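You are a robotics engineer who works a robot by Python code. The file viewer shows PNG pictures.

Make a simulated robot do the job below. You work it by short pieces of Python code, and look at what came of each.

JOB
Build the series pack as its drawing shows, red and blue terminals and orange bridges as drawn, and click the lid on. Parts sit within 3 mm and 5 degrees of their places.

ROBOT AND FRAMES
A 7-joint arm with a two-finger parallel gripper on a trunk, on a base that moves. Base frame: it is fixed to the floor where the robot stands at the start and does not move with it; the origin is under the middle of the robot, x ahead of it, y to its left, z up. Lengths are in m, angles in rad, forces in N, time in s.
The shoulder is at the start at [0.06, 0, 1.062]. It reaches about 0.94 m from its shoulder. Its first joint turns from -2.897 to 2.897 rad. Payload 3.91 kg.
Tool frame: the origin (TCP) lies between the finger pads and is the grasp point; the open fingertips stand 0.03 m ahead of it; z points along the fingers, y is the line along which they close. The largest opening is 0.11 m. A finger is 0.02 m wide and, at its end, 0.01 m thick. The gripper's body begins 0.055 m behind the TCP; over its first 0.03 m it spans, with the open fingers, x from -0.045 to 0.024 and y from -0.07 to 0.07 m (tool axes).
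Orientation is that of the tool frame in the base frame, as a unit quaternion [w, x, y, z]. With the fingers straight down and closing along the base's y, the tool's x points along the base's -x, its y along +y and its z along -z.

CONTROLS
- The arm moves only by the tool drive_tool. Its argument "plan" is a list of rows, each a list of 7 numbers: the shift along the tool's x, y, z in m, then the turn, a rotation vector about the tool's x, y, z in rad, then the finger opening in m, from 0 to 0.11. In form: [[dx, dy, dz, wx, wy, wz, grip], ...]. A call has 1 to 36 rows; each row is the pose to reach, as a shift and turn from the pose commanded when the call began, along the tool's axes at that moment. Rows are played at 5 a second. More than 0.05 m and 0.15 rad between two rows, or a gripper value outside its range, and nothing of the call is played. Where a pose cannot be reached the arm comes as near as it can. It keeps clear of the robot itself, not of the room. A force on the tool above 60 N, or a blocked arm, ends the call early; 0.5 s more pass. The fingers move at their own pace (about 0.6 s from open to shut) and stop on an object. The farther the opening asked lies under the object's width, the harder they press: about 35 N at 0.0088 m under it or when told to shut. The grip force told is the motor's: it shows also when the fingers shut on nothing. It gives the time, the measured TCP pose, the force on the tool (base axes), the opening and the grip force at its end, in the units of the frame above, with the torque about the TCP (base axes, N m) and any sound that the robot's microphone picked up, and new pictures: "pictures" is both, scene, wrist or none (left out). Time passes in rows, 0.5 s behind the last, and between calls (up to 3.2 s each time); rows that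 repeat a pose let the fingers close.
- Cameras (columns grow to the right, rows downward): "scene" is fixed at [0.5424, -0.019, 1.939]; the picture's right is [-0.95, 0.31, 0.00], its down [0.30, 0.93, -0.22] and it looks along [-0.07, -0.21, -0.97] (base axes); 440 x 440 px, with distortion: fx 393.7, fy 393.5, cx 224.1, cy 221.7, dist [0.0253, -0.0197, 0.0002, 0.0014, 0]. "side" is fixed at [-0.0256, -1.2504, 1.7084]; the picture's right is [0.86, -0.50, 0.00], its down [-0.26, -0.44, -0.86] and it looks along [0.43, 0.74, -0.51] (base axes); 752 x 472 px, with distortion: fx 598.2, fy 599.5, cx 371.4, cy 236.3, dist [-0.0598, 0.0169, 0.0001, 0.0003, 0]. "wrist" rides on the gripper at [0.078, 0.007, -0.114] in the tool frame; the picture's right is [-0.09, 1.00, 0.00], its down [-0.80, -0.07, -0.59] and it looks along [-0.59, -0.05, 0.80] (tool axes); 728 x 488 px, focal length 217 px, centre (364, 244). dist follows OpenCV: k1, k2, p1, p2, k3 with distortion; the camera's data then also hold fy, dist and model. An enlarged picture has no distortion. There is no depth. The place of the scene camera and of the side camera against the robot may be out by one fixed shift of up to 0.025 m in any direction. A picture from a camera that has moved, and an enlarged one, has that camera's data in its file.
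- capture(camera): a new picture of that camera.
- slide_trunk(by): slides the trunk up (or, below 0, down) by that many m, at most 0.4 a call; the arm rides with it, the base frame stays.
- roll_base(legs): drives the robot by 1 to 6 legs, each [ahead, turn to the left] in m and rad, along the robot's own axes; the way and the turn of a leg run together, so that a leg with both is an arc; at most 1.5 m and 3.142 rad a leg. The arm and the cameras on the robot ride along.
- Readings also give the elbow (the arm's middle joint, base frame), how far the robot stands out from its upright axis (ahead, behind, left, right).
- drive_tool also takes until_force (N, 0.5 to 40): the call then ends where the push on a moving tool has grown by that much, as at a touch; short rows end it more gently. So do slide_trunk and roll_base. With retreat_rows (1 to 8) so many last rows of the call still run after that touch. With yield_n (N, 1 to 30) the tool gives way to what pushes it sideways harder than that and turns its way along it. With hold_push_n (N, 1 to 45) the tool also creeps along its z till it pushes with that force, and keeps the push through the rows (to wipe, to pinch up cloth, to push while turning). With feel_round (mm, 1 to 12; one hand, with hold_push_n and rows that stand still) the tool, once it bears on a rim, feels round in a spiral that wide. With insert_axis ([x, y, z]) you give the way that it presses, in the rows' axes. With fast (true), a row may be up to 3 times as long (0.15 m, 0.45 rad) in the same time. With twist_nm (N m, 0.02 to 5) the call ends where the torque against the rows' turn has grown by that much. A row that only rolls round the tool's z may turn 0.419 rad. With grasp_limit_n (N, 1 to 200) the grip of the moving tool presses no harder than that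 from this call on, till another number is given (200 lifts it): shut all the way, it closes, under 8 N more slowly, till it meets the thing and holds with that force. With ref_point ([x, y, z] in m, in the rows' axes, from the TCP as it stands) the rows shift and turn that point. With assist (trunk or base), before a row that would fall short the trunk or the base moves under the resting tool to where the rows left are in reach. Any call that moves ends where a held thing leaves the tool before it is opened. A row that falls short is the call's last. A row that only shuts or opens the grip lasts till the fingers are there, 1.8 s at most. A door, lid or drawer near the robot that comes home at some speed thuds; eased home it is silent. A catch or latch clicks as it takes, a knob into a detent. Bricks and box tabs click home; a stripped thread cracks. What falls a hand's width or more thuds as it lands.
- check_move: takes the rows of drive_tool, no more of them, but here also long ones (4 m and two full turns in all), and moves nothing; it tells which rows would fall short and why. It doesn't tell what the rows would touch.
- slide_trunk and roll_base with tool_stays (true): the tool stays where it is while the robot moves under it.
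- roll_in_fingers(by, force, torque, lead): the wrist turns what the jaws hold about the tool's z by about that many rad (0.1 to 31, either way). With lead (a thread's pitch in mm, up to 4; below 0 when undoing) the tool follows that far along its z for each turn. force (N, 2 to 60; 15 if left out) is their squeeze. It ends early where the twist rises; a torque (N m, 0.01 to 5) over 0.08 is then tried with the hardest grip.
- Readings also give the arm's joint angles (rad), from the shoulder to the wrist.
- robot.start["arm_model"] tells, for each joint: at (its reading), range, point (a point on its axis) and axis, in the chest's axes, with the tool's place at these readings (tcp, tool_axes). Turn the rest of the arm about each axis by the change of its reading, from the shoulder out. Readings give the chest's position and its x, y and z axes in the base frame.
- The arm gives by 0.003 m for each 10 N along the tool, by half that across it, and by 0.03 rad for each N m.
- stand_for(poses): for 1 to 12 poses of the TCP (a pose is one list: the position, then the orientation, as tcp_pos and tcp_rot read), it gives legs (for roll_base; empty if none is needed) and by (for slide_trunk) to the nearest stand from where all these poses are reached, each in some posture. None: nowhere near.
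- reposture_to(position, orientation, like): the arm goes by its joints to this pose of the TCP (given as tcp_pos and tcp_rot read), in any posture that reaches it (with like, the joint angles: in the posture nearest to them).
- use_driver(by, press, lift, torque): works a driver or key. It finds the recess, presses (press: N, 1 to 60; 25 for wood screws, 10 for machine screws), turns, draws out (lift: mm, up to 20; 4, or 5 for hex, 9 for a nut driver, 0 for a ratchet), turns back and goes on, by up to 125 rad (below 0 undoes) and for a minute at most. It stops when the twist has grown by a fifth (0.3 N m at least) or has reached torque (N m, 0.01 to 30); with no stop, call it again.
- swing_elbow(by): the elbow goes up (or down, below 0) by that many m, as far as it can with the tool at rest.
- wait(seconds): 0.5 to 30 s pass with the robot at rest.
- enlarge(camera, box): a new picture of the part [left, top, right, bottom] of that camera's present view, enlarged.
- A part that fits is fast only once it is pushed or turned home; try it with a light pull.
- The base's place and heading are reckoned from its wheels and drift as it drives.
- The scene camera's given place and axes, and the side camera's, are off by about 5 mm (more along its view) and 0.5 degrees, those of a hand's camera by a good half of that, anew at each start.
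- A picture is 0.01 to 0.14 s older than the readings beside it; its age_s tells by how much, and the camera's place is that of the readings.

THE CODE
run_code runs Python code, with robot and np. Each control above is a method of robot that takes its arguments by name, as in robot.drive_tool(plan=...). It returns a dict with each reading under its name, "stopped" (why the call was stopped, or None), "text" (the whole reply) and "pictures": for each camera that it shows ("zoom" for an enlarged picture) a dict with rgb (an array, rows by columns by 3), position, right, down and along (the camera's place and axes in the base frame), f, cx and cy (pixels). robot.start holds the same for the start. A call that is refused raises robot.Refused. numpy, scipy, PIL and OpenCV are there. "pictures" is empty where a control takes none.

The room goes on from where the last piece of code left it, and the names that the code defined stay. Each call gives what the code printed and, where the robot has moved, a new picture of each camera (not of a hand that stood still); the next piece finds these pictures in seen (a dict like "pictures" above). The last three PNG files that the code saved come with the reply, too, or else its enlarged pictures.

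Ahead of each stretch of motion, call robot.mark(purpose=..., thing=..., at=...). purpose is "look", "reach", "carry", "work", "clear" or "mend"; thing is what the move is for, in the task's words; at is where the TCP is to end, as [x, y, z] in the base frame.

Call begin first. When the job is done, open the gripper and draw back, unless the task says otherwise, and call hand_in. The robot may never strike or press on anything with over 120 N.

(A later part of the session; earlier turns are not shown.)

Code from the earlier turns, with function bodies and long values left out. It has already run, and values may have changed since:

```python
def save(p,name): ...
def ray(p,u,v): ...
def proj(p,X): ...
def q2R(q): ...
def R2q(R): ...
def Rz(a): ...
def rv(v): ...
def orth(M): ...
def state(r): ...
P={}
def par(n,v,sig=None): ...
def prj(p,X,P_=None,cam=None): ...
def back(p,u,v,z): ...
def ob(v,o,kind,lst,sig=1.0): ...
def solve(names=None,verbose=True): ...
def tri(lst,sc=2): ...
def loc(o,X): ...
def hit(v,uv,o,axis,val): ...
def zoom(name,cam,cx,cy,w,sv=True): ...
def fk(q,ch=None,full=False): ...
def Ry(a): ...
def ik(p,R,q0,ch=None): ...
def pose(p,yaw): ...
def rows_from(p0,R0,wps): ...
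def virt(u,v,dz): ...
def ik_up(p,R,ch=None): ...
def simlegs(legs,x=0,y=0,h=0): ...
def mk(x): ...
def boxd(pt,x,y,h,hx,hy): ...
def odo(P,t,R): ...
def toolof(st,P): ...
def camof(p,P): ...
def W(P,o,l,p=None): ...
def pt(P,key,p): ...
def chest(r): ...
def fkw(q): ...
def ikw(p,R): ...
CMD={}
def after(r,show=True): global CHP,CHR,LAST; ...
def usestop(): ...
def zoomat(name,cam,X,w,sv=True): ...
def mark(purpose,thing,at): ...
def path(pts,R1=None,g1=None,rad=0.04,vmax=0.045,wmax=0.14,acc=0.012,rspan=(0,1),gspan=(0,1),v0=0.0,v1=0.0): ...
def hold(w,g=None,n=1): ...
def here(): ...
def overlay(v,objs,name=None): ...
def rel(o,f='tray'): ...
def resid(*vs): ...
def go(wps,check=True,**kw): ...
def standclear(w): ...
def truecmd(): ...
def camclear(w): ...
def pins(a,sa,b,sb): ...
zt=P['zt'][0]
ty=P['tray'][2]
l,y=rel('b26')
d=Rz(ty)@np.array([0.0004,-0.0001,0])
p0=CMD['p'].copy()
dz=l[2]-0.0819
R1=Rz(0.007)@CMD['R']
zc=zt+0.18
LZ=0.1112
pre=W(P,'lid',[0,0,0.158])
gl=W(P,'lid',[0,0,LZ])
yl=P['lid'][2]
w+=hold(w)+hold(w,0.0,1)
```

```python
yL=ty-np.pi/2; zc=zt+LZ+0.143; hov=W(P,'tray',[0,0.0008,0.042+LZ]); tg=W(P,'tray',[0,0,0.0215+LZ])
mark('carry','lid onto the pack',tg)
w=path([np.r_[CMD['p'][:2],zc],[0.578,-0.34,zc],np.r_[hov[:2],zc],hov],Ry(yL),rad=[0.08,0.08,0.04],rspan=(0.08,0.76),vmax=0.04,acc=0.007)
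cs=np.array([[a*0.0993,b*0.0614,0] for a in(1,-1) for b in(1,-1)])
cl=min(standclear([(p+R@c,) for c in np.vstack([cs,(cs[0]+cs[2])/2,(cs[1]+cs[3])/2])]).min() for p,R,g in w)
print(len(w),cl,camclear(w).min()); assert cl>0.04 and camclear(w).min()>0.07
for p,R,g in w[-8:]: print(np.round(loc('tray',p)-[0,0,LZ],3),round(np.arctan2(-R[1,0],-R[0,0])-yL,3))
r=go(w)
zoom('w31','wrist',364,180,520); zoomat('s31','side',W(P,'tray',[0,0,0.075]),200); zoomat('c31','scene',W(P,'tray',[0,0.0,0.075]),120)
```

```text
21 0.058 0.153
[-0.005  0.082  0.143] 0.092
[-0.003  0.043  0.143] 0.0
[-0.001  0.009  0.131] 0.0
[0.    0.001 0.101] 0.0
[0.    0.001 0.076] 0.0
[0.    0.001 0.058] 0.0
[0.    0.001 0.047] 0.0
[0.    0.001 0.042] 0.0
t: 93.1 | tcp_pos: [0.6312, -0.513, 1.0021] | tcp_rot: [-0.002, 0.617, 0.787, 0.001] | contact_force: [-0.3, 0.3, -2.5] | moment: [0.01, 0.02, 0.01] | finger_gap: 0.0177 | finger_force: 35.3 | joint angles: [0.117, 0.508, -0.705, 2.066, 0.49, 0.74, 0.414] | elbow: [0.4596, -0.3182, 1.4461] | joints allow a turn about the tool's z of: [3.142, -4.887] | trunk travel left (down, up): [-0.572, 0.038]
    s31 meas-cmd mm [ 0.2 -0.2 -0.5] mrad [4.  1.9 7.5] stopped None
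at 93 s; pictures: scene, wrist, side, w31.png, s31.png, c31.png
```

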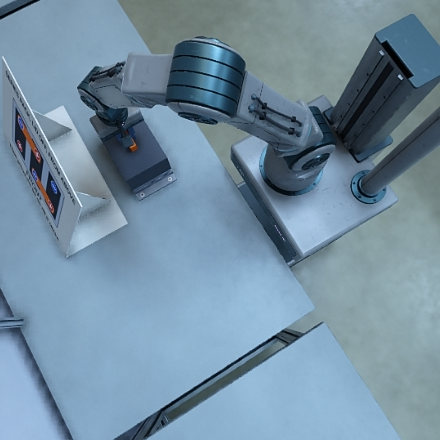

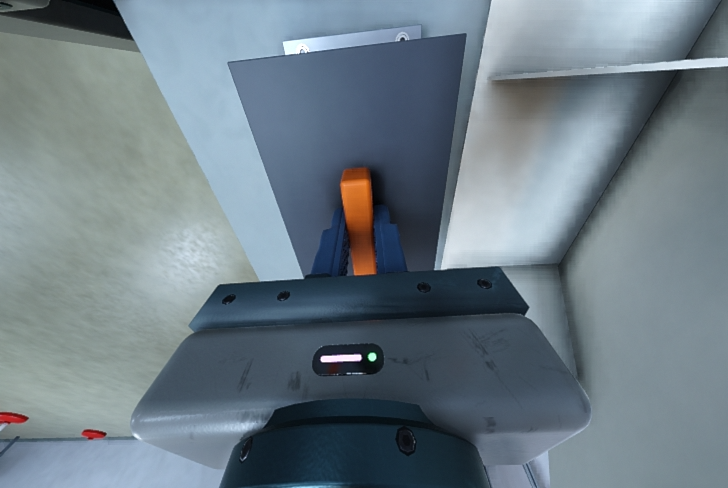

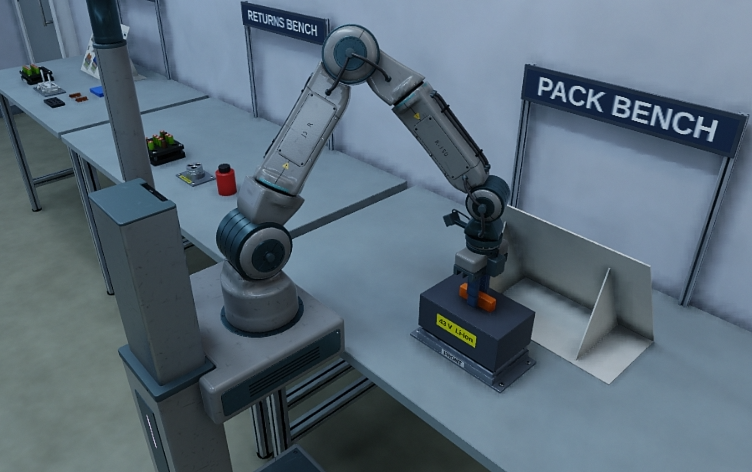

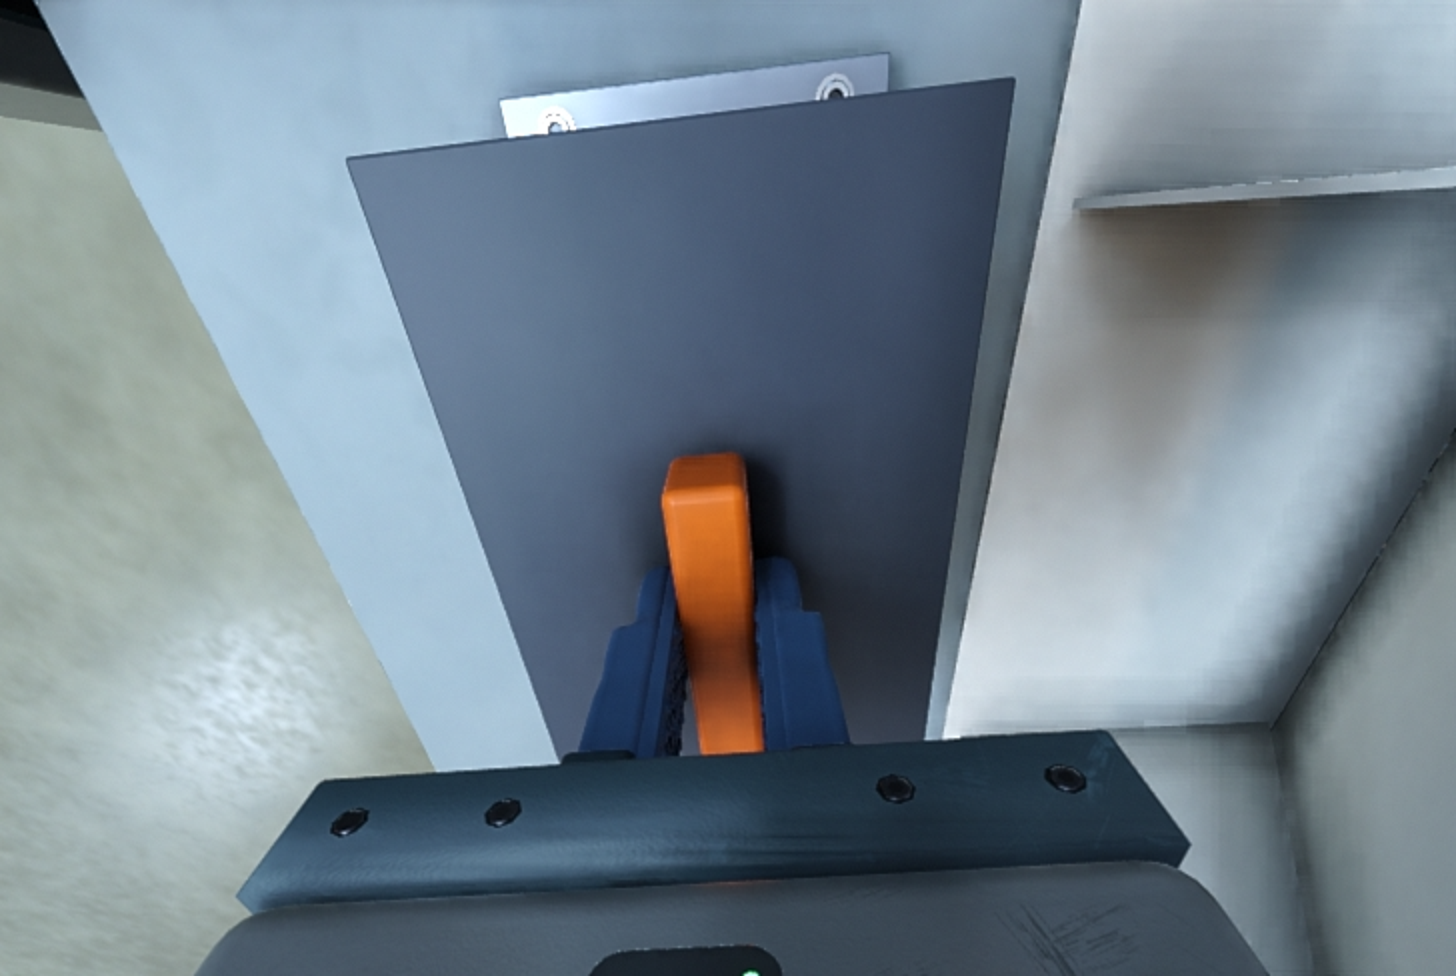

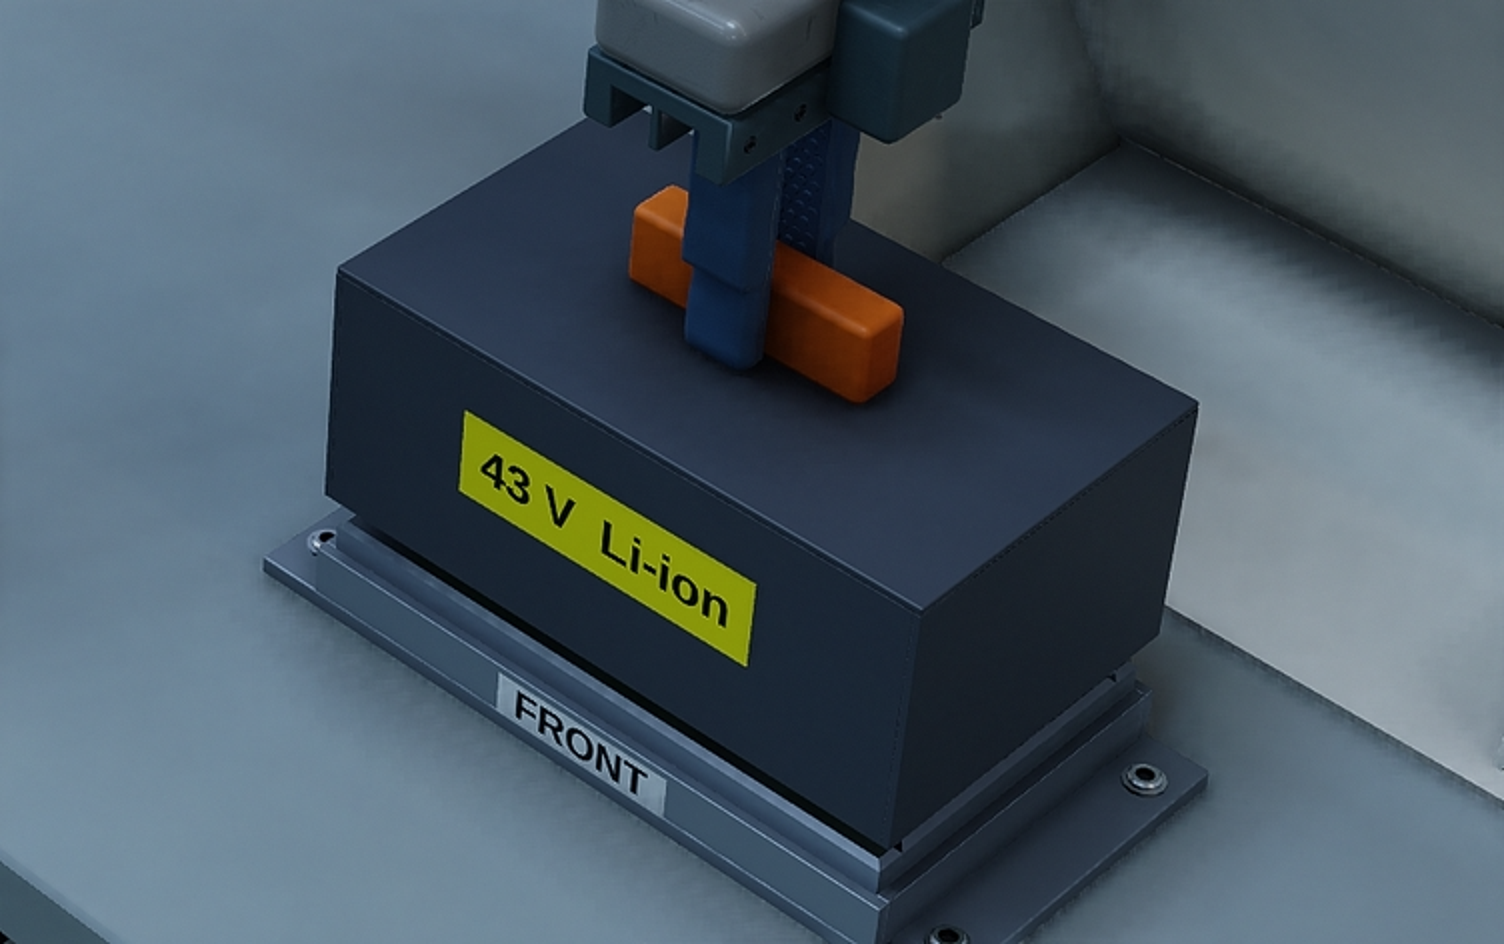

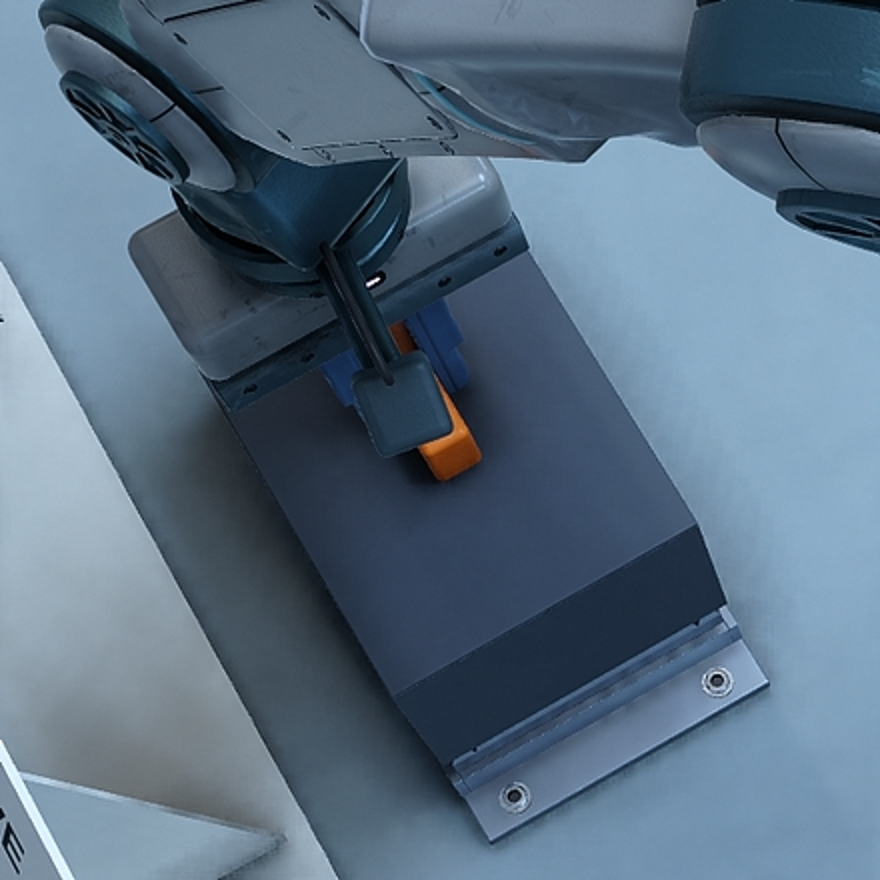

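```python
par('L31',np.r_[W(P,'tray',[0,0,0.042]),yL,0,0],[1,1,1,1,0.01,0.01])
ob('s31','L31','lc',[((-1,-1,1),(338,267)),((1,-1,1),(920,611)),((1,1,1),(1199,403)),((-1,-1,0),(325,494)),((1,-1,0),(890,849)),((1,1,0),(1158,636))])
ob('c31','L31','lc',[((-1,-1,1),(697,524)),((-1,1,1),(394,698)),((-1,-1,0),(727,602)),((-1,1,0),(443,767))])
ob('w31','L31','lc',[((-1,-1,1),(346,159)),((-1,1,1),(1016,78))]); ob('w31','tray','tc',[((-1,1),(499,100)),((1,1),(888,54))])
ob('c31','tray','ts',[((-1,1),(717,680)),((1,1),(514,796))])
ob('c31','g','gs',[((1,1),(250,389)),((1,2),(307,358)),((-1,2),(445,283)),((-1,1),(501,251))])
solve(verbose=False); zt=P['zt'][0]; ty=P['tray'][2]; resid('w31','s31','c31')
for k in ['zt','s31','tray','lidd','ledge']: print(k,np.round(P[k],4))
l,y=rel('L31'); truecmd()
```

```text
w31 L31lc-1-11[-0.  -0.3] L31lc-111[-0.3 -0. ] traytc-11[-0.2 -0.1] traytc11[ 0.6 -0.2]
s31 L31lc-1-11[-0.3  0.7] L31lc1-11[ 1. -0.] L31lc111[0.1 0.3] L31lc-1-10[0.2 0. ] L31lc1-10[-0.9 -0.1] L31lc110[ 0.  -0.8]
c31 L31lc-1-11[-0.1 -0.1] L31lc-111[-1.3 -0. ] L31lc-1-10[-0.   0.4] L31lc-110[ 0.4 -0.8] trayts-11[0.1 0.2] trayts11[-0.   0.1] ggs11[0.4 0.3] ggs12[0.4 0.1] ggs-12[-0.2 -0.3] ggs-11[-0.3  0.2]
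zt [0.8494]
s31 [-0.0001  0.0004  0.0002  0.0011 -0.0001 -0.0005]
tray [ 0.6311 -0.5137  0.2334]
lidd [0.0992 0.0613 0.0798]
ledge [0.0621 0.1002 0.0213]
L31 in tray mm [-0.02 -0.28 41.21] yaw mrad 4.1 tilt [1.8 4.9]
true-cmd (tray axes) [ 0.2  0.1 -0.4] [5.4 0.6 7. ]
at 93 s; pictures: none, as the robot has not moved
```

```python
dR=rv(Rz(ty)@np.array([-0.001,-0.003,-0.005])); R1=dR@CMD['R']; arm=np.array([0,0,-LZ])
d=Rz(ty)@np.array([0.0001,0.0004,0])-(dR@arm-arm); p0=CMD['p'].copy(); dz=l[2]-0.022
mark('work','press the lid on till it clicks',p0+d-[0,0,dz])
w=[(p0+d-[0,0,z],R1,0.0) for z in [0.003,0.0065,0.010,0.0135,0.017,dz+0.001,dz+0.0045,dz+0.008,dz+0.011]]
r=go(w,until_force=40); print(r['text'])
par('LF',np.r_[W(P,'tray',[0,0,0.022]),yL,0,0],[1,1,1,1,0.05,0.05])
zoomat('s32','side',W(P,'tray',[0,0,0.06]),200,False); overlay('s32',[('LF','lid')])
```

```text
t: 95.1 | tcp_pos: [0.6309, -0.5119, 0.9831] | tcp_rot: [-0.001, 0.621, 0.784, 0.001] | contact_force: [0.0, 1.3, 27.4] | moment: [0.16, 0.19, 0.05] | finger_gap: 0.0177 | finger_force: 34.7 | joint angles: [0.148, 0.548, -0.67, 2.075, 0.531, 0.695, 0.389] | elbow: [0.4677, -0.3231, 1.4354] | joints allow a turn about the tool's z of: [3.142, -4.887] | trunk travel left (down, up): [-0.572, 0.038] | heard: snap
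    s32 meas-cmd mm [ 0.3  0.4 10.7] mrad [3.1 3.5 2.5] stopped None
t: 95.1
tcp_pos: [0.6309, -0.5119, 0.9831]
tcp_rot: [-0.001, 0.621, 0.784, 0.001]
contact_force: [0.0, 1.3, 27.4]
moment: [0.16, 0.19, 0.05]
finger_gap: 0.0177
finger_force: 34.7
joint angles: [0.148, 0.548, -0.67, 2.075, 0.531, 0.695, 0.389]
elbow: [0.4677, -0.3231, 1.4354]
joints allow a turn about the tool's z of: [3.142, -4.887]
trunk travel left (down, up): [-0.572, 0.038]
robot x, y, heading: [0.1886, -0.3296, 0.22]
stands out: [0.448, 0.25, 0.258, 0.334]
chest position: [0.1876, -0.3269, 1.1269]
chest axes: [[0.9764, 0.2159, 0.0012], [-0.2159, 0.9764, -0.0011], [-0.0014, 0.0008, 1.0]]
heard: snap
at 95 s; pictures: scene, wrist, side, s32.png
```

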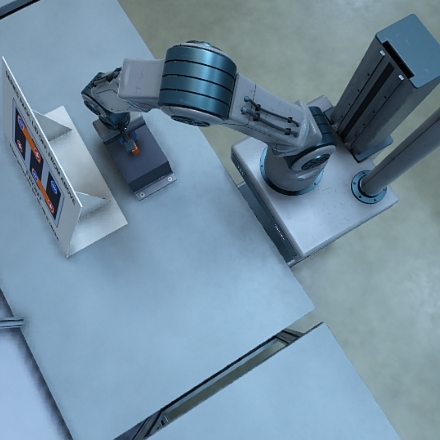

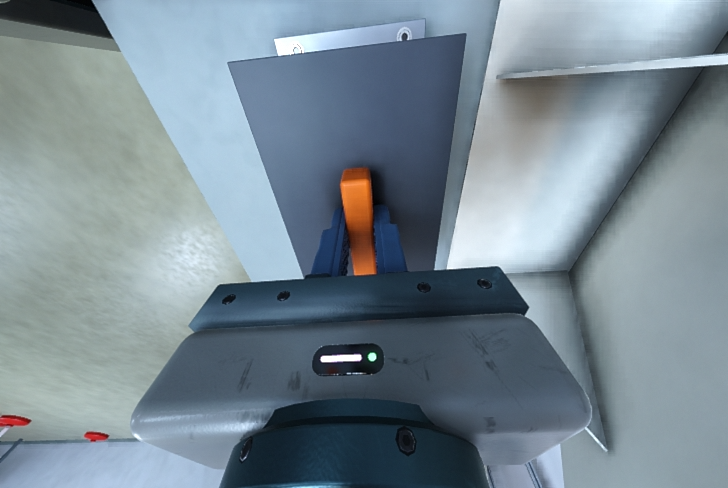

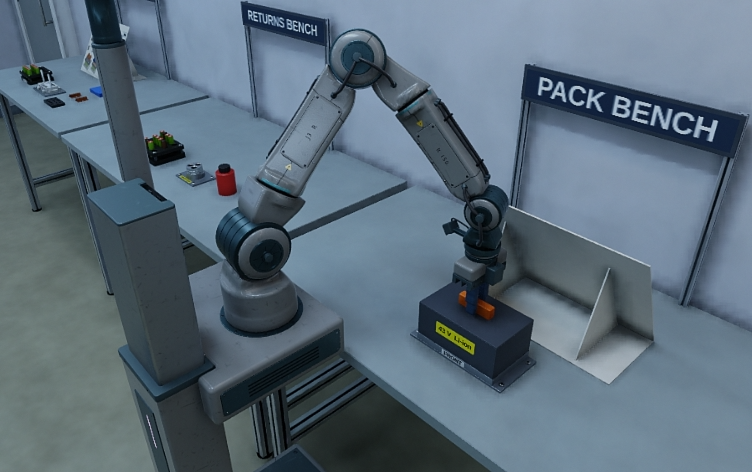

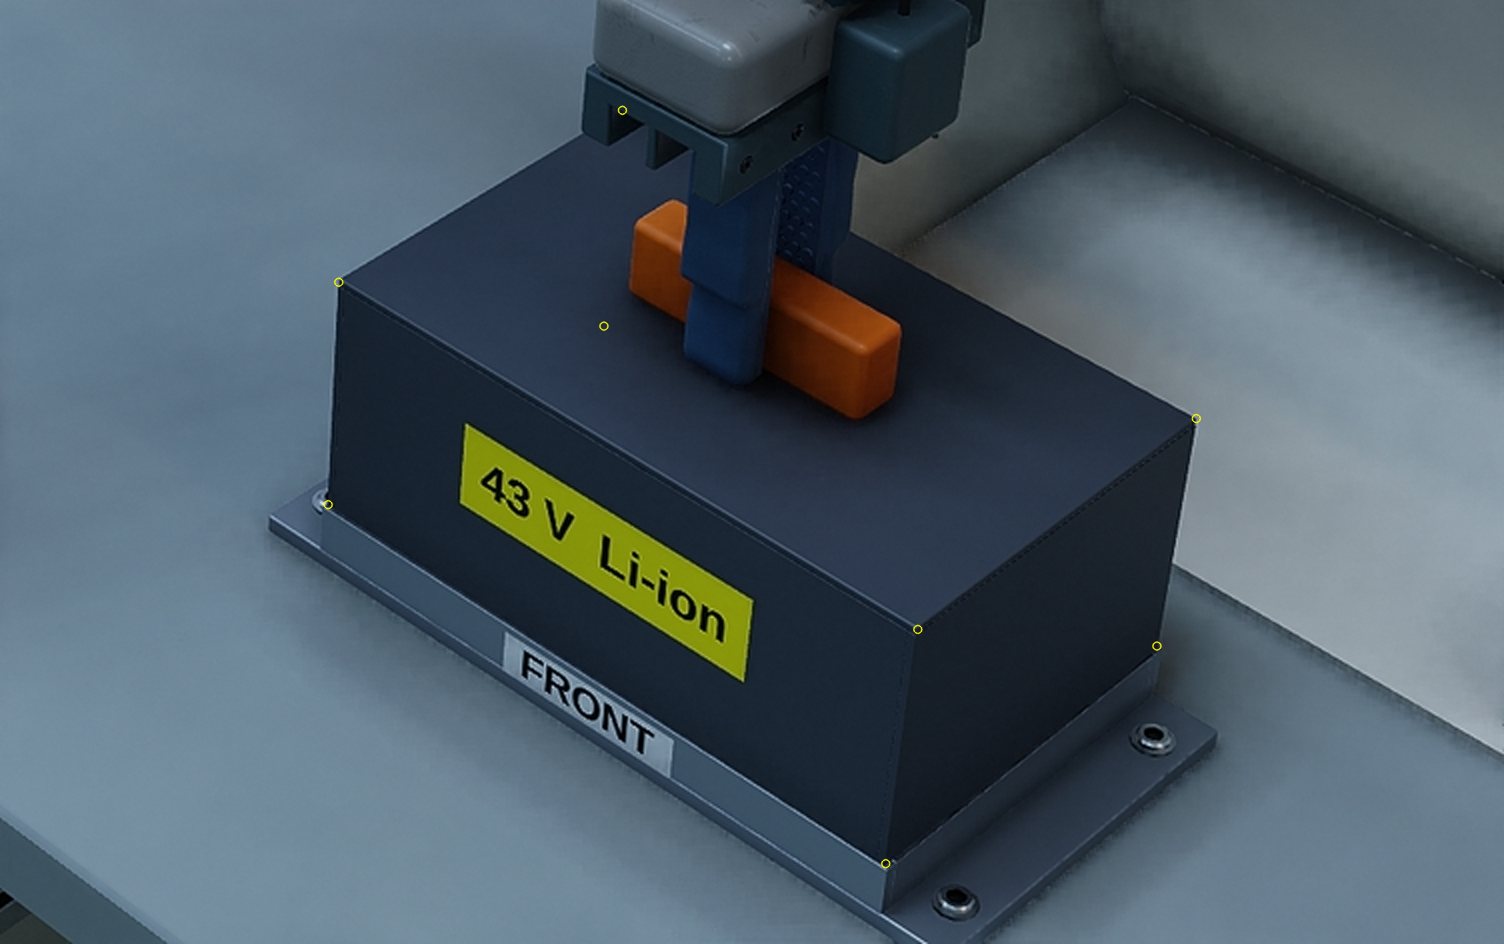

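```python
p0=CMD['p'].copy()
mark('work','try the lid with a light pull',[p0[0],p0[1],0.9831])
w=[(p0+[0,0,z],CMD['R'],0.0) for z in [0.005,0.009,0.012,0.0138]]
r=go(w)
zoomat('s33','side',W(P,'tray',[0,0,0.06]),200,False); overlay('s33',[('LF','lid')])
```

```text
t: 96.2 | tcp_pos: [0.631, -0.5119, 0.9831] | tcp_rot: [-0.002, 0.621, 0.784, 0.001] | contact_force: [-1.4, -0.2, -10.8] | moment: [0.05, -0.15, 0.03] | finger_gap: 0.0177 | finger_force: 35.4 | joint angles: [0.143, 0.541, -0.674, 2.08, 0.527, 0.693, 0.394] | elbow: [0.471, -0.3236, 1.4359] | joints allow a turn about the tool's z of: [3.142, -4.887] | trunk travel left (down, up): [-0.572, 0.038]
    s33 meas-cmd mm [ 0.4  0.4 -3.1] mrad [4.3 5.  2.5] stopped None
at 96 s; pictures: scene, wrist, side, s33.png
```

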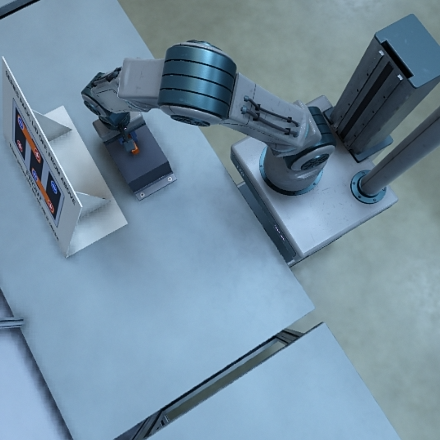

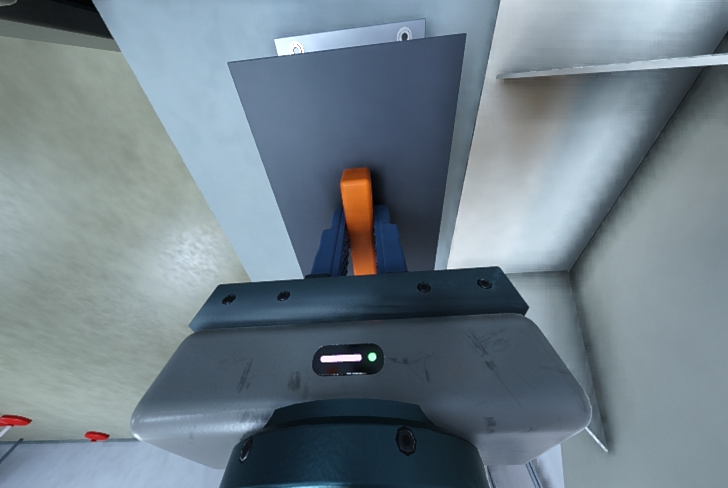

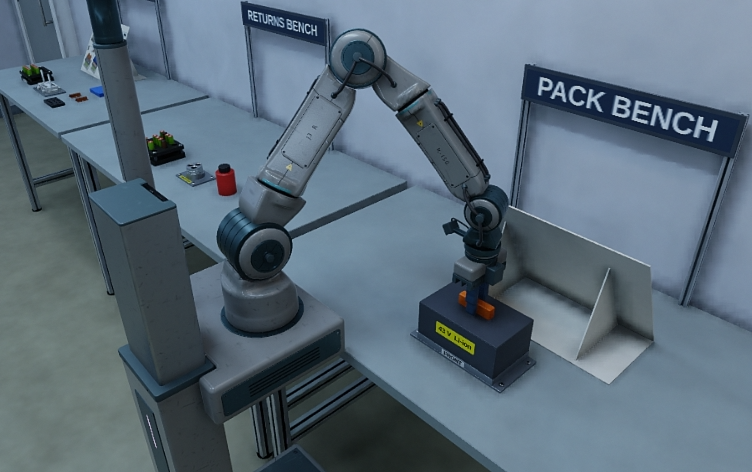

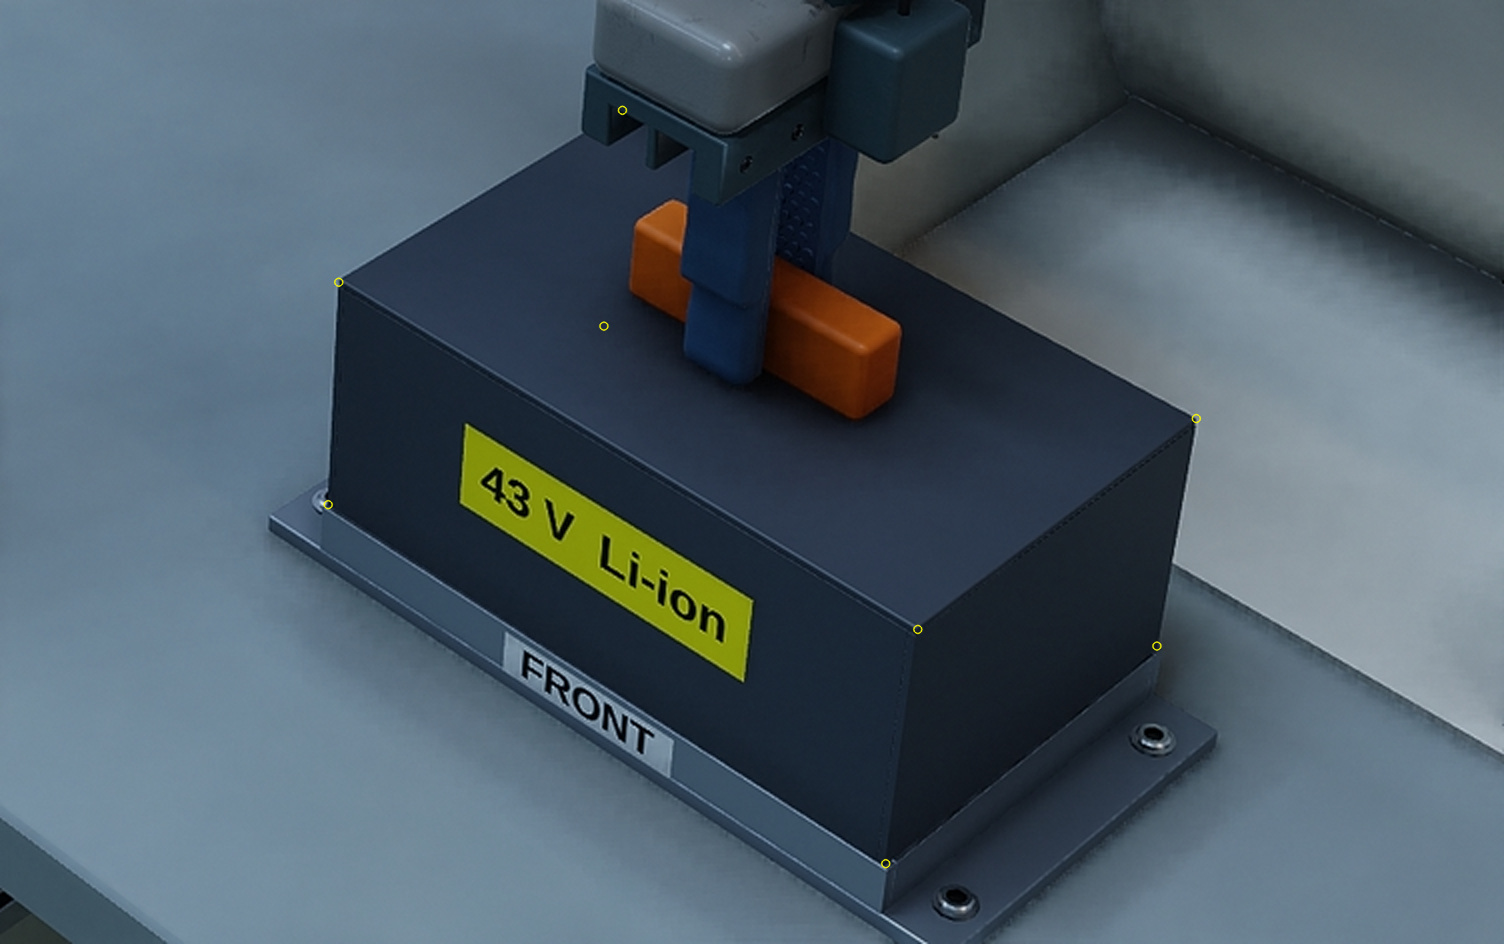

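```python
end=W(P,'tray',[-0.07,-0.02,0.30])
mark('clear','lid',end)
w0=hold(here(),0.06); CMD['g']=0.06
w=w0+path([CMD['p']+[0,0,0.08],end],None,0.11,rad=0.04,gspan=(0.1,0.9))
r=go(w)
zoomat('s34','side',W(P,'tray',[0,0,0.06]),200,False); overlay('s34',[('LF','lid')])
zoomat('c34','scene',W(P,'tray',[0,0,0.06]),120,False); overlay('c34',[('LF','lid')])
zoom('sD2','side',555,285,330)
```

```text
t: 99.9 | tcp_pos: [0.5692, -0.5493, 1.1511] | tcp_rot: [0.002, 0.621, 0.784, 0.002] | contact_force: [0.2, -0.2, 0.0] | moment: [0.04, 0.02, 0.0] | finger_gap: 0.1087 | finger_force: 0.1 | joint angles: [0.019, 0.161, -0.909, 1.998, 0.15, 1.047, 0.56] | elbow: [0.333, -0.3256, 1.4991] | joints allow a turn about the tool's z of: [3.491, -3.665] | trunk travel left (down, up): [-0.572, 0.038]
    s34 meas-cmd mm [1.5 0.  1.7] mrad [ 0.9 -2.5  2.5] stopped None
at 100 s; pictures: scene, wrist, side, s34.png, c34.png, sD2.png
```

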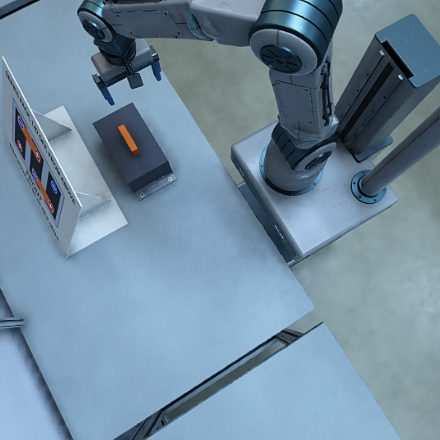

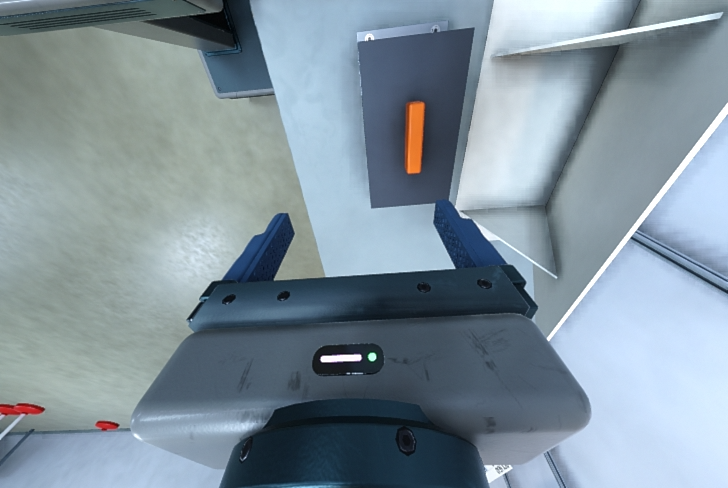

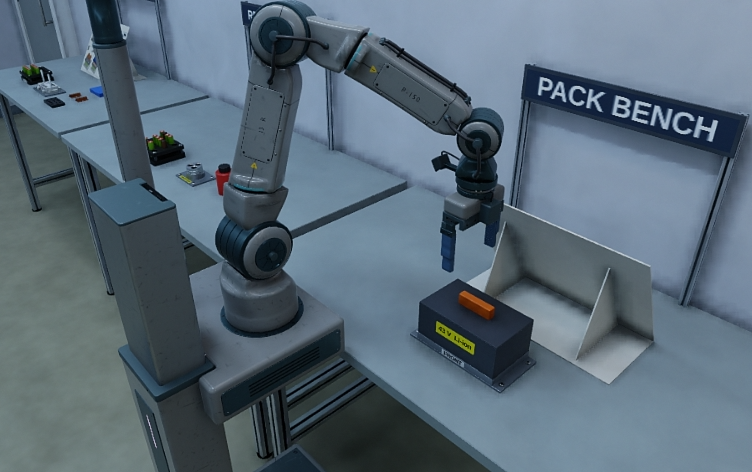

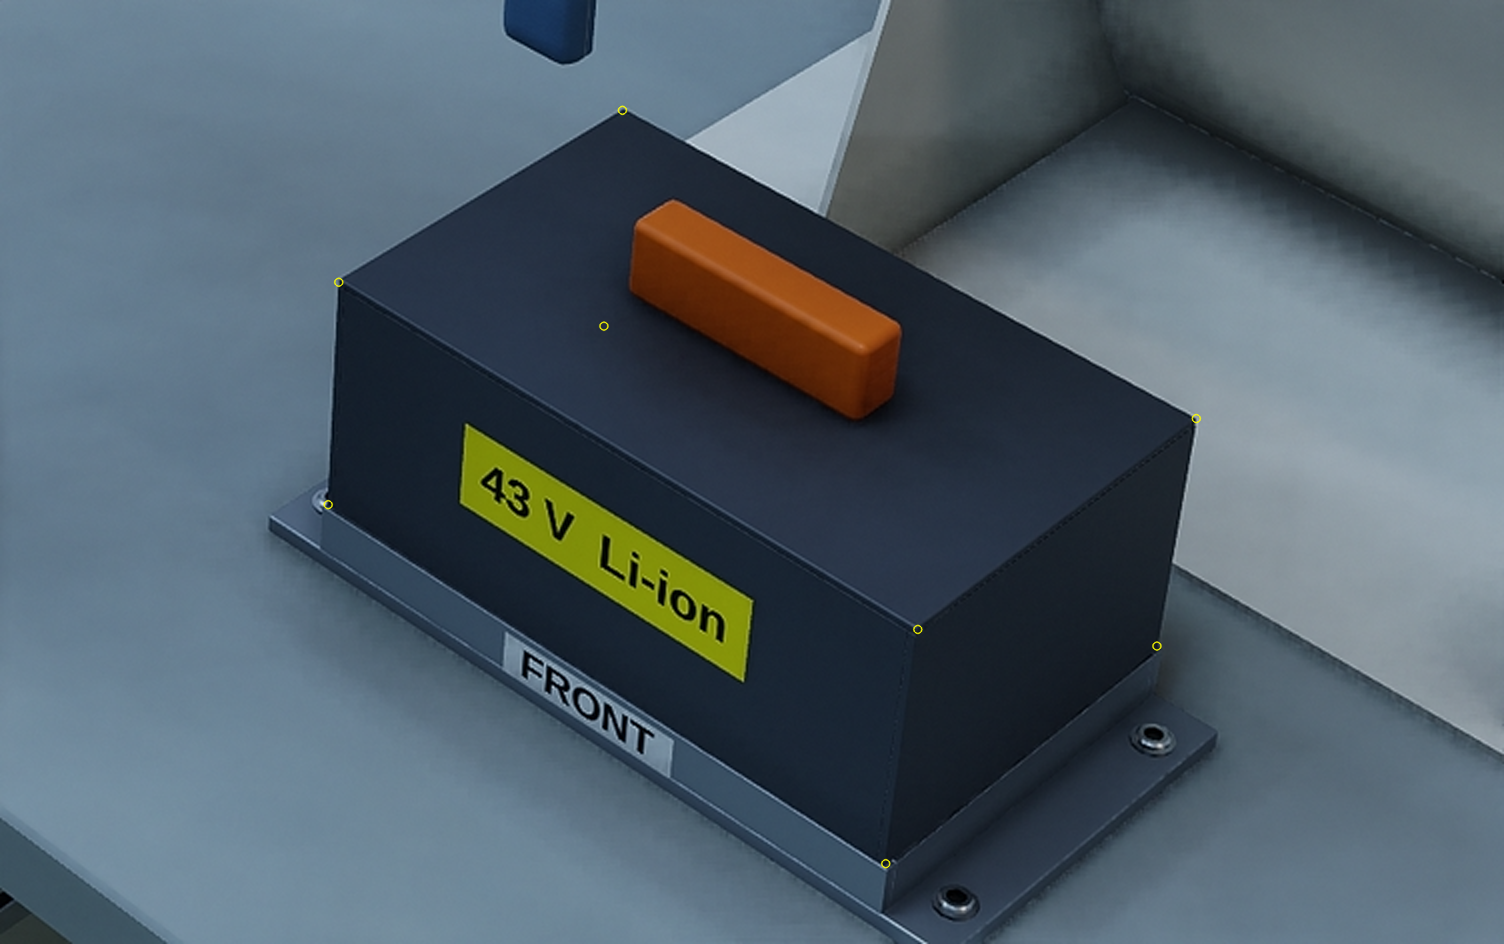

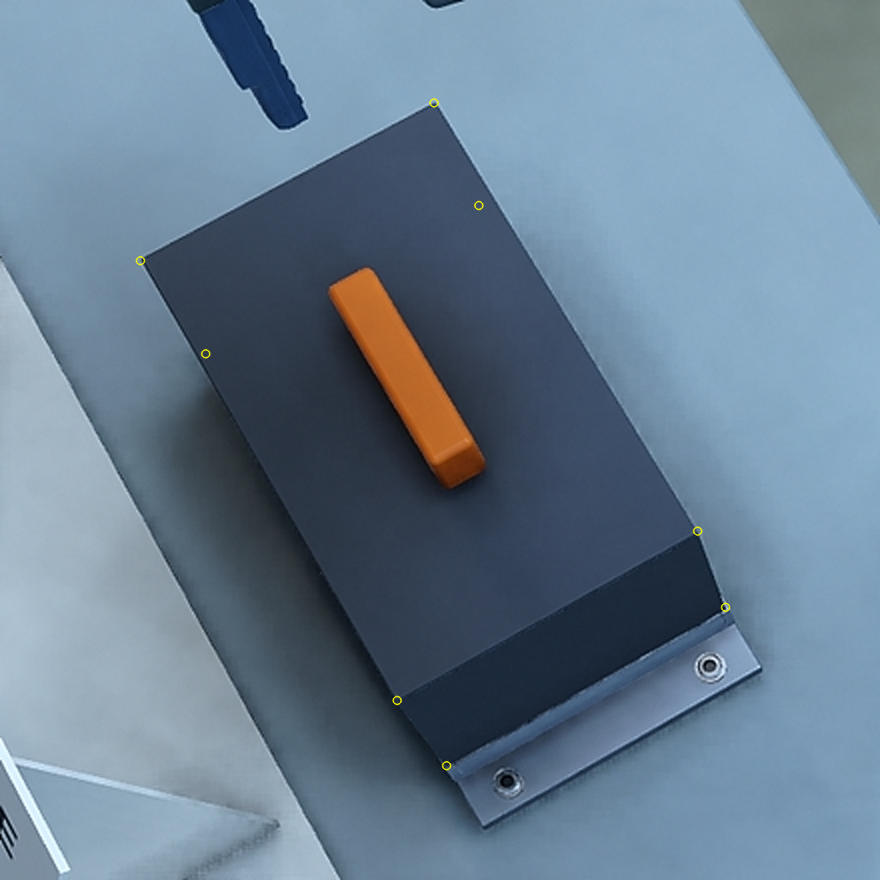

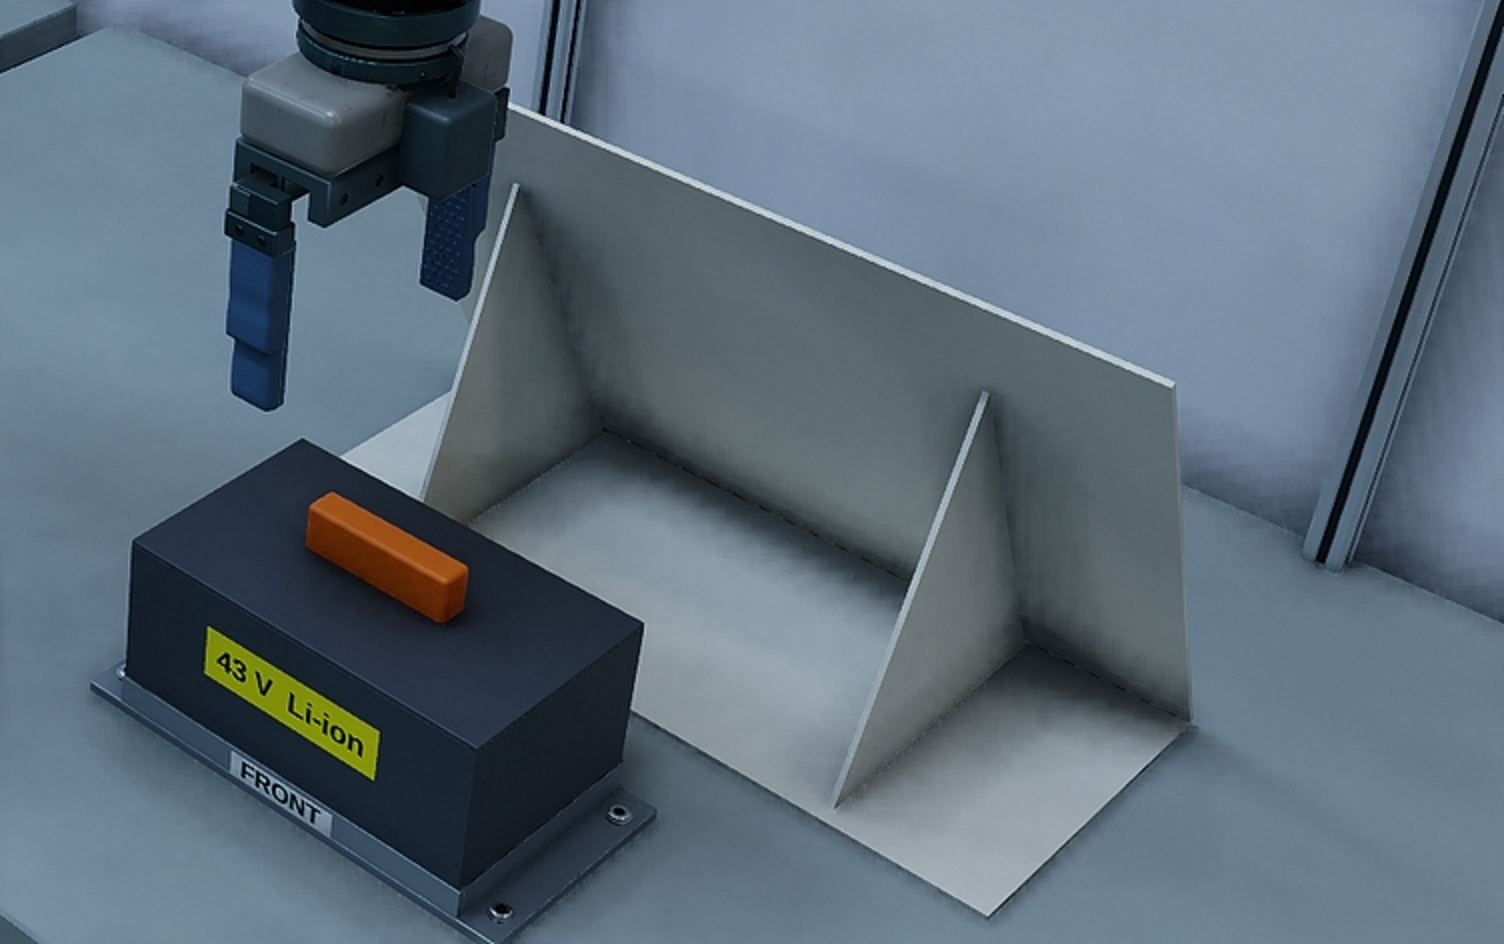

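Request:
hand_in()

```text
Handed in.
```

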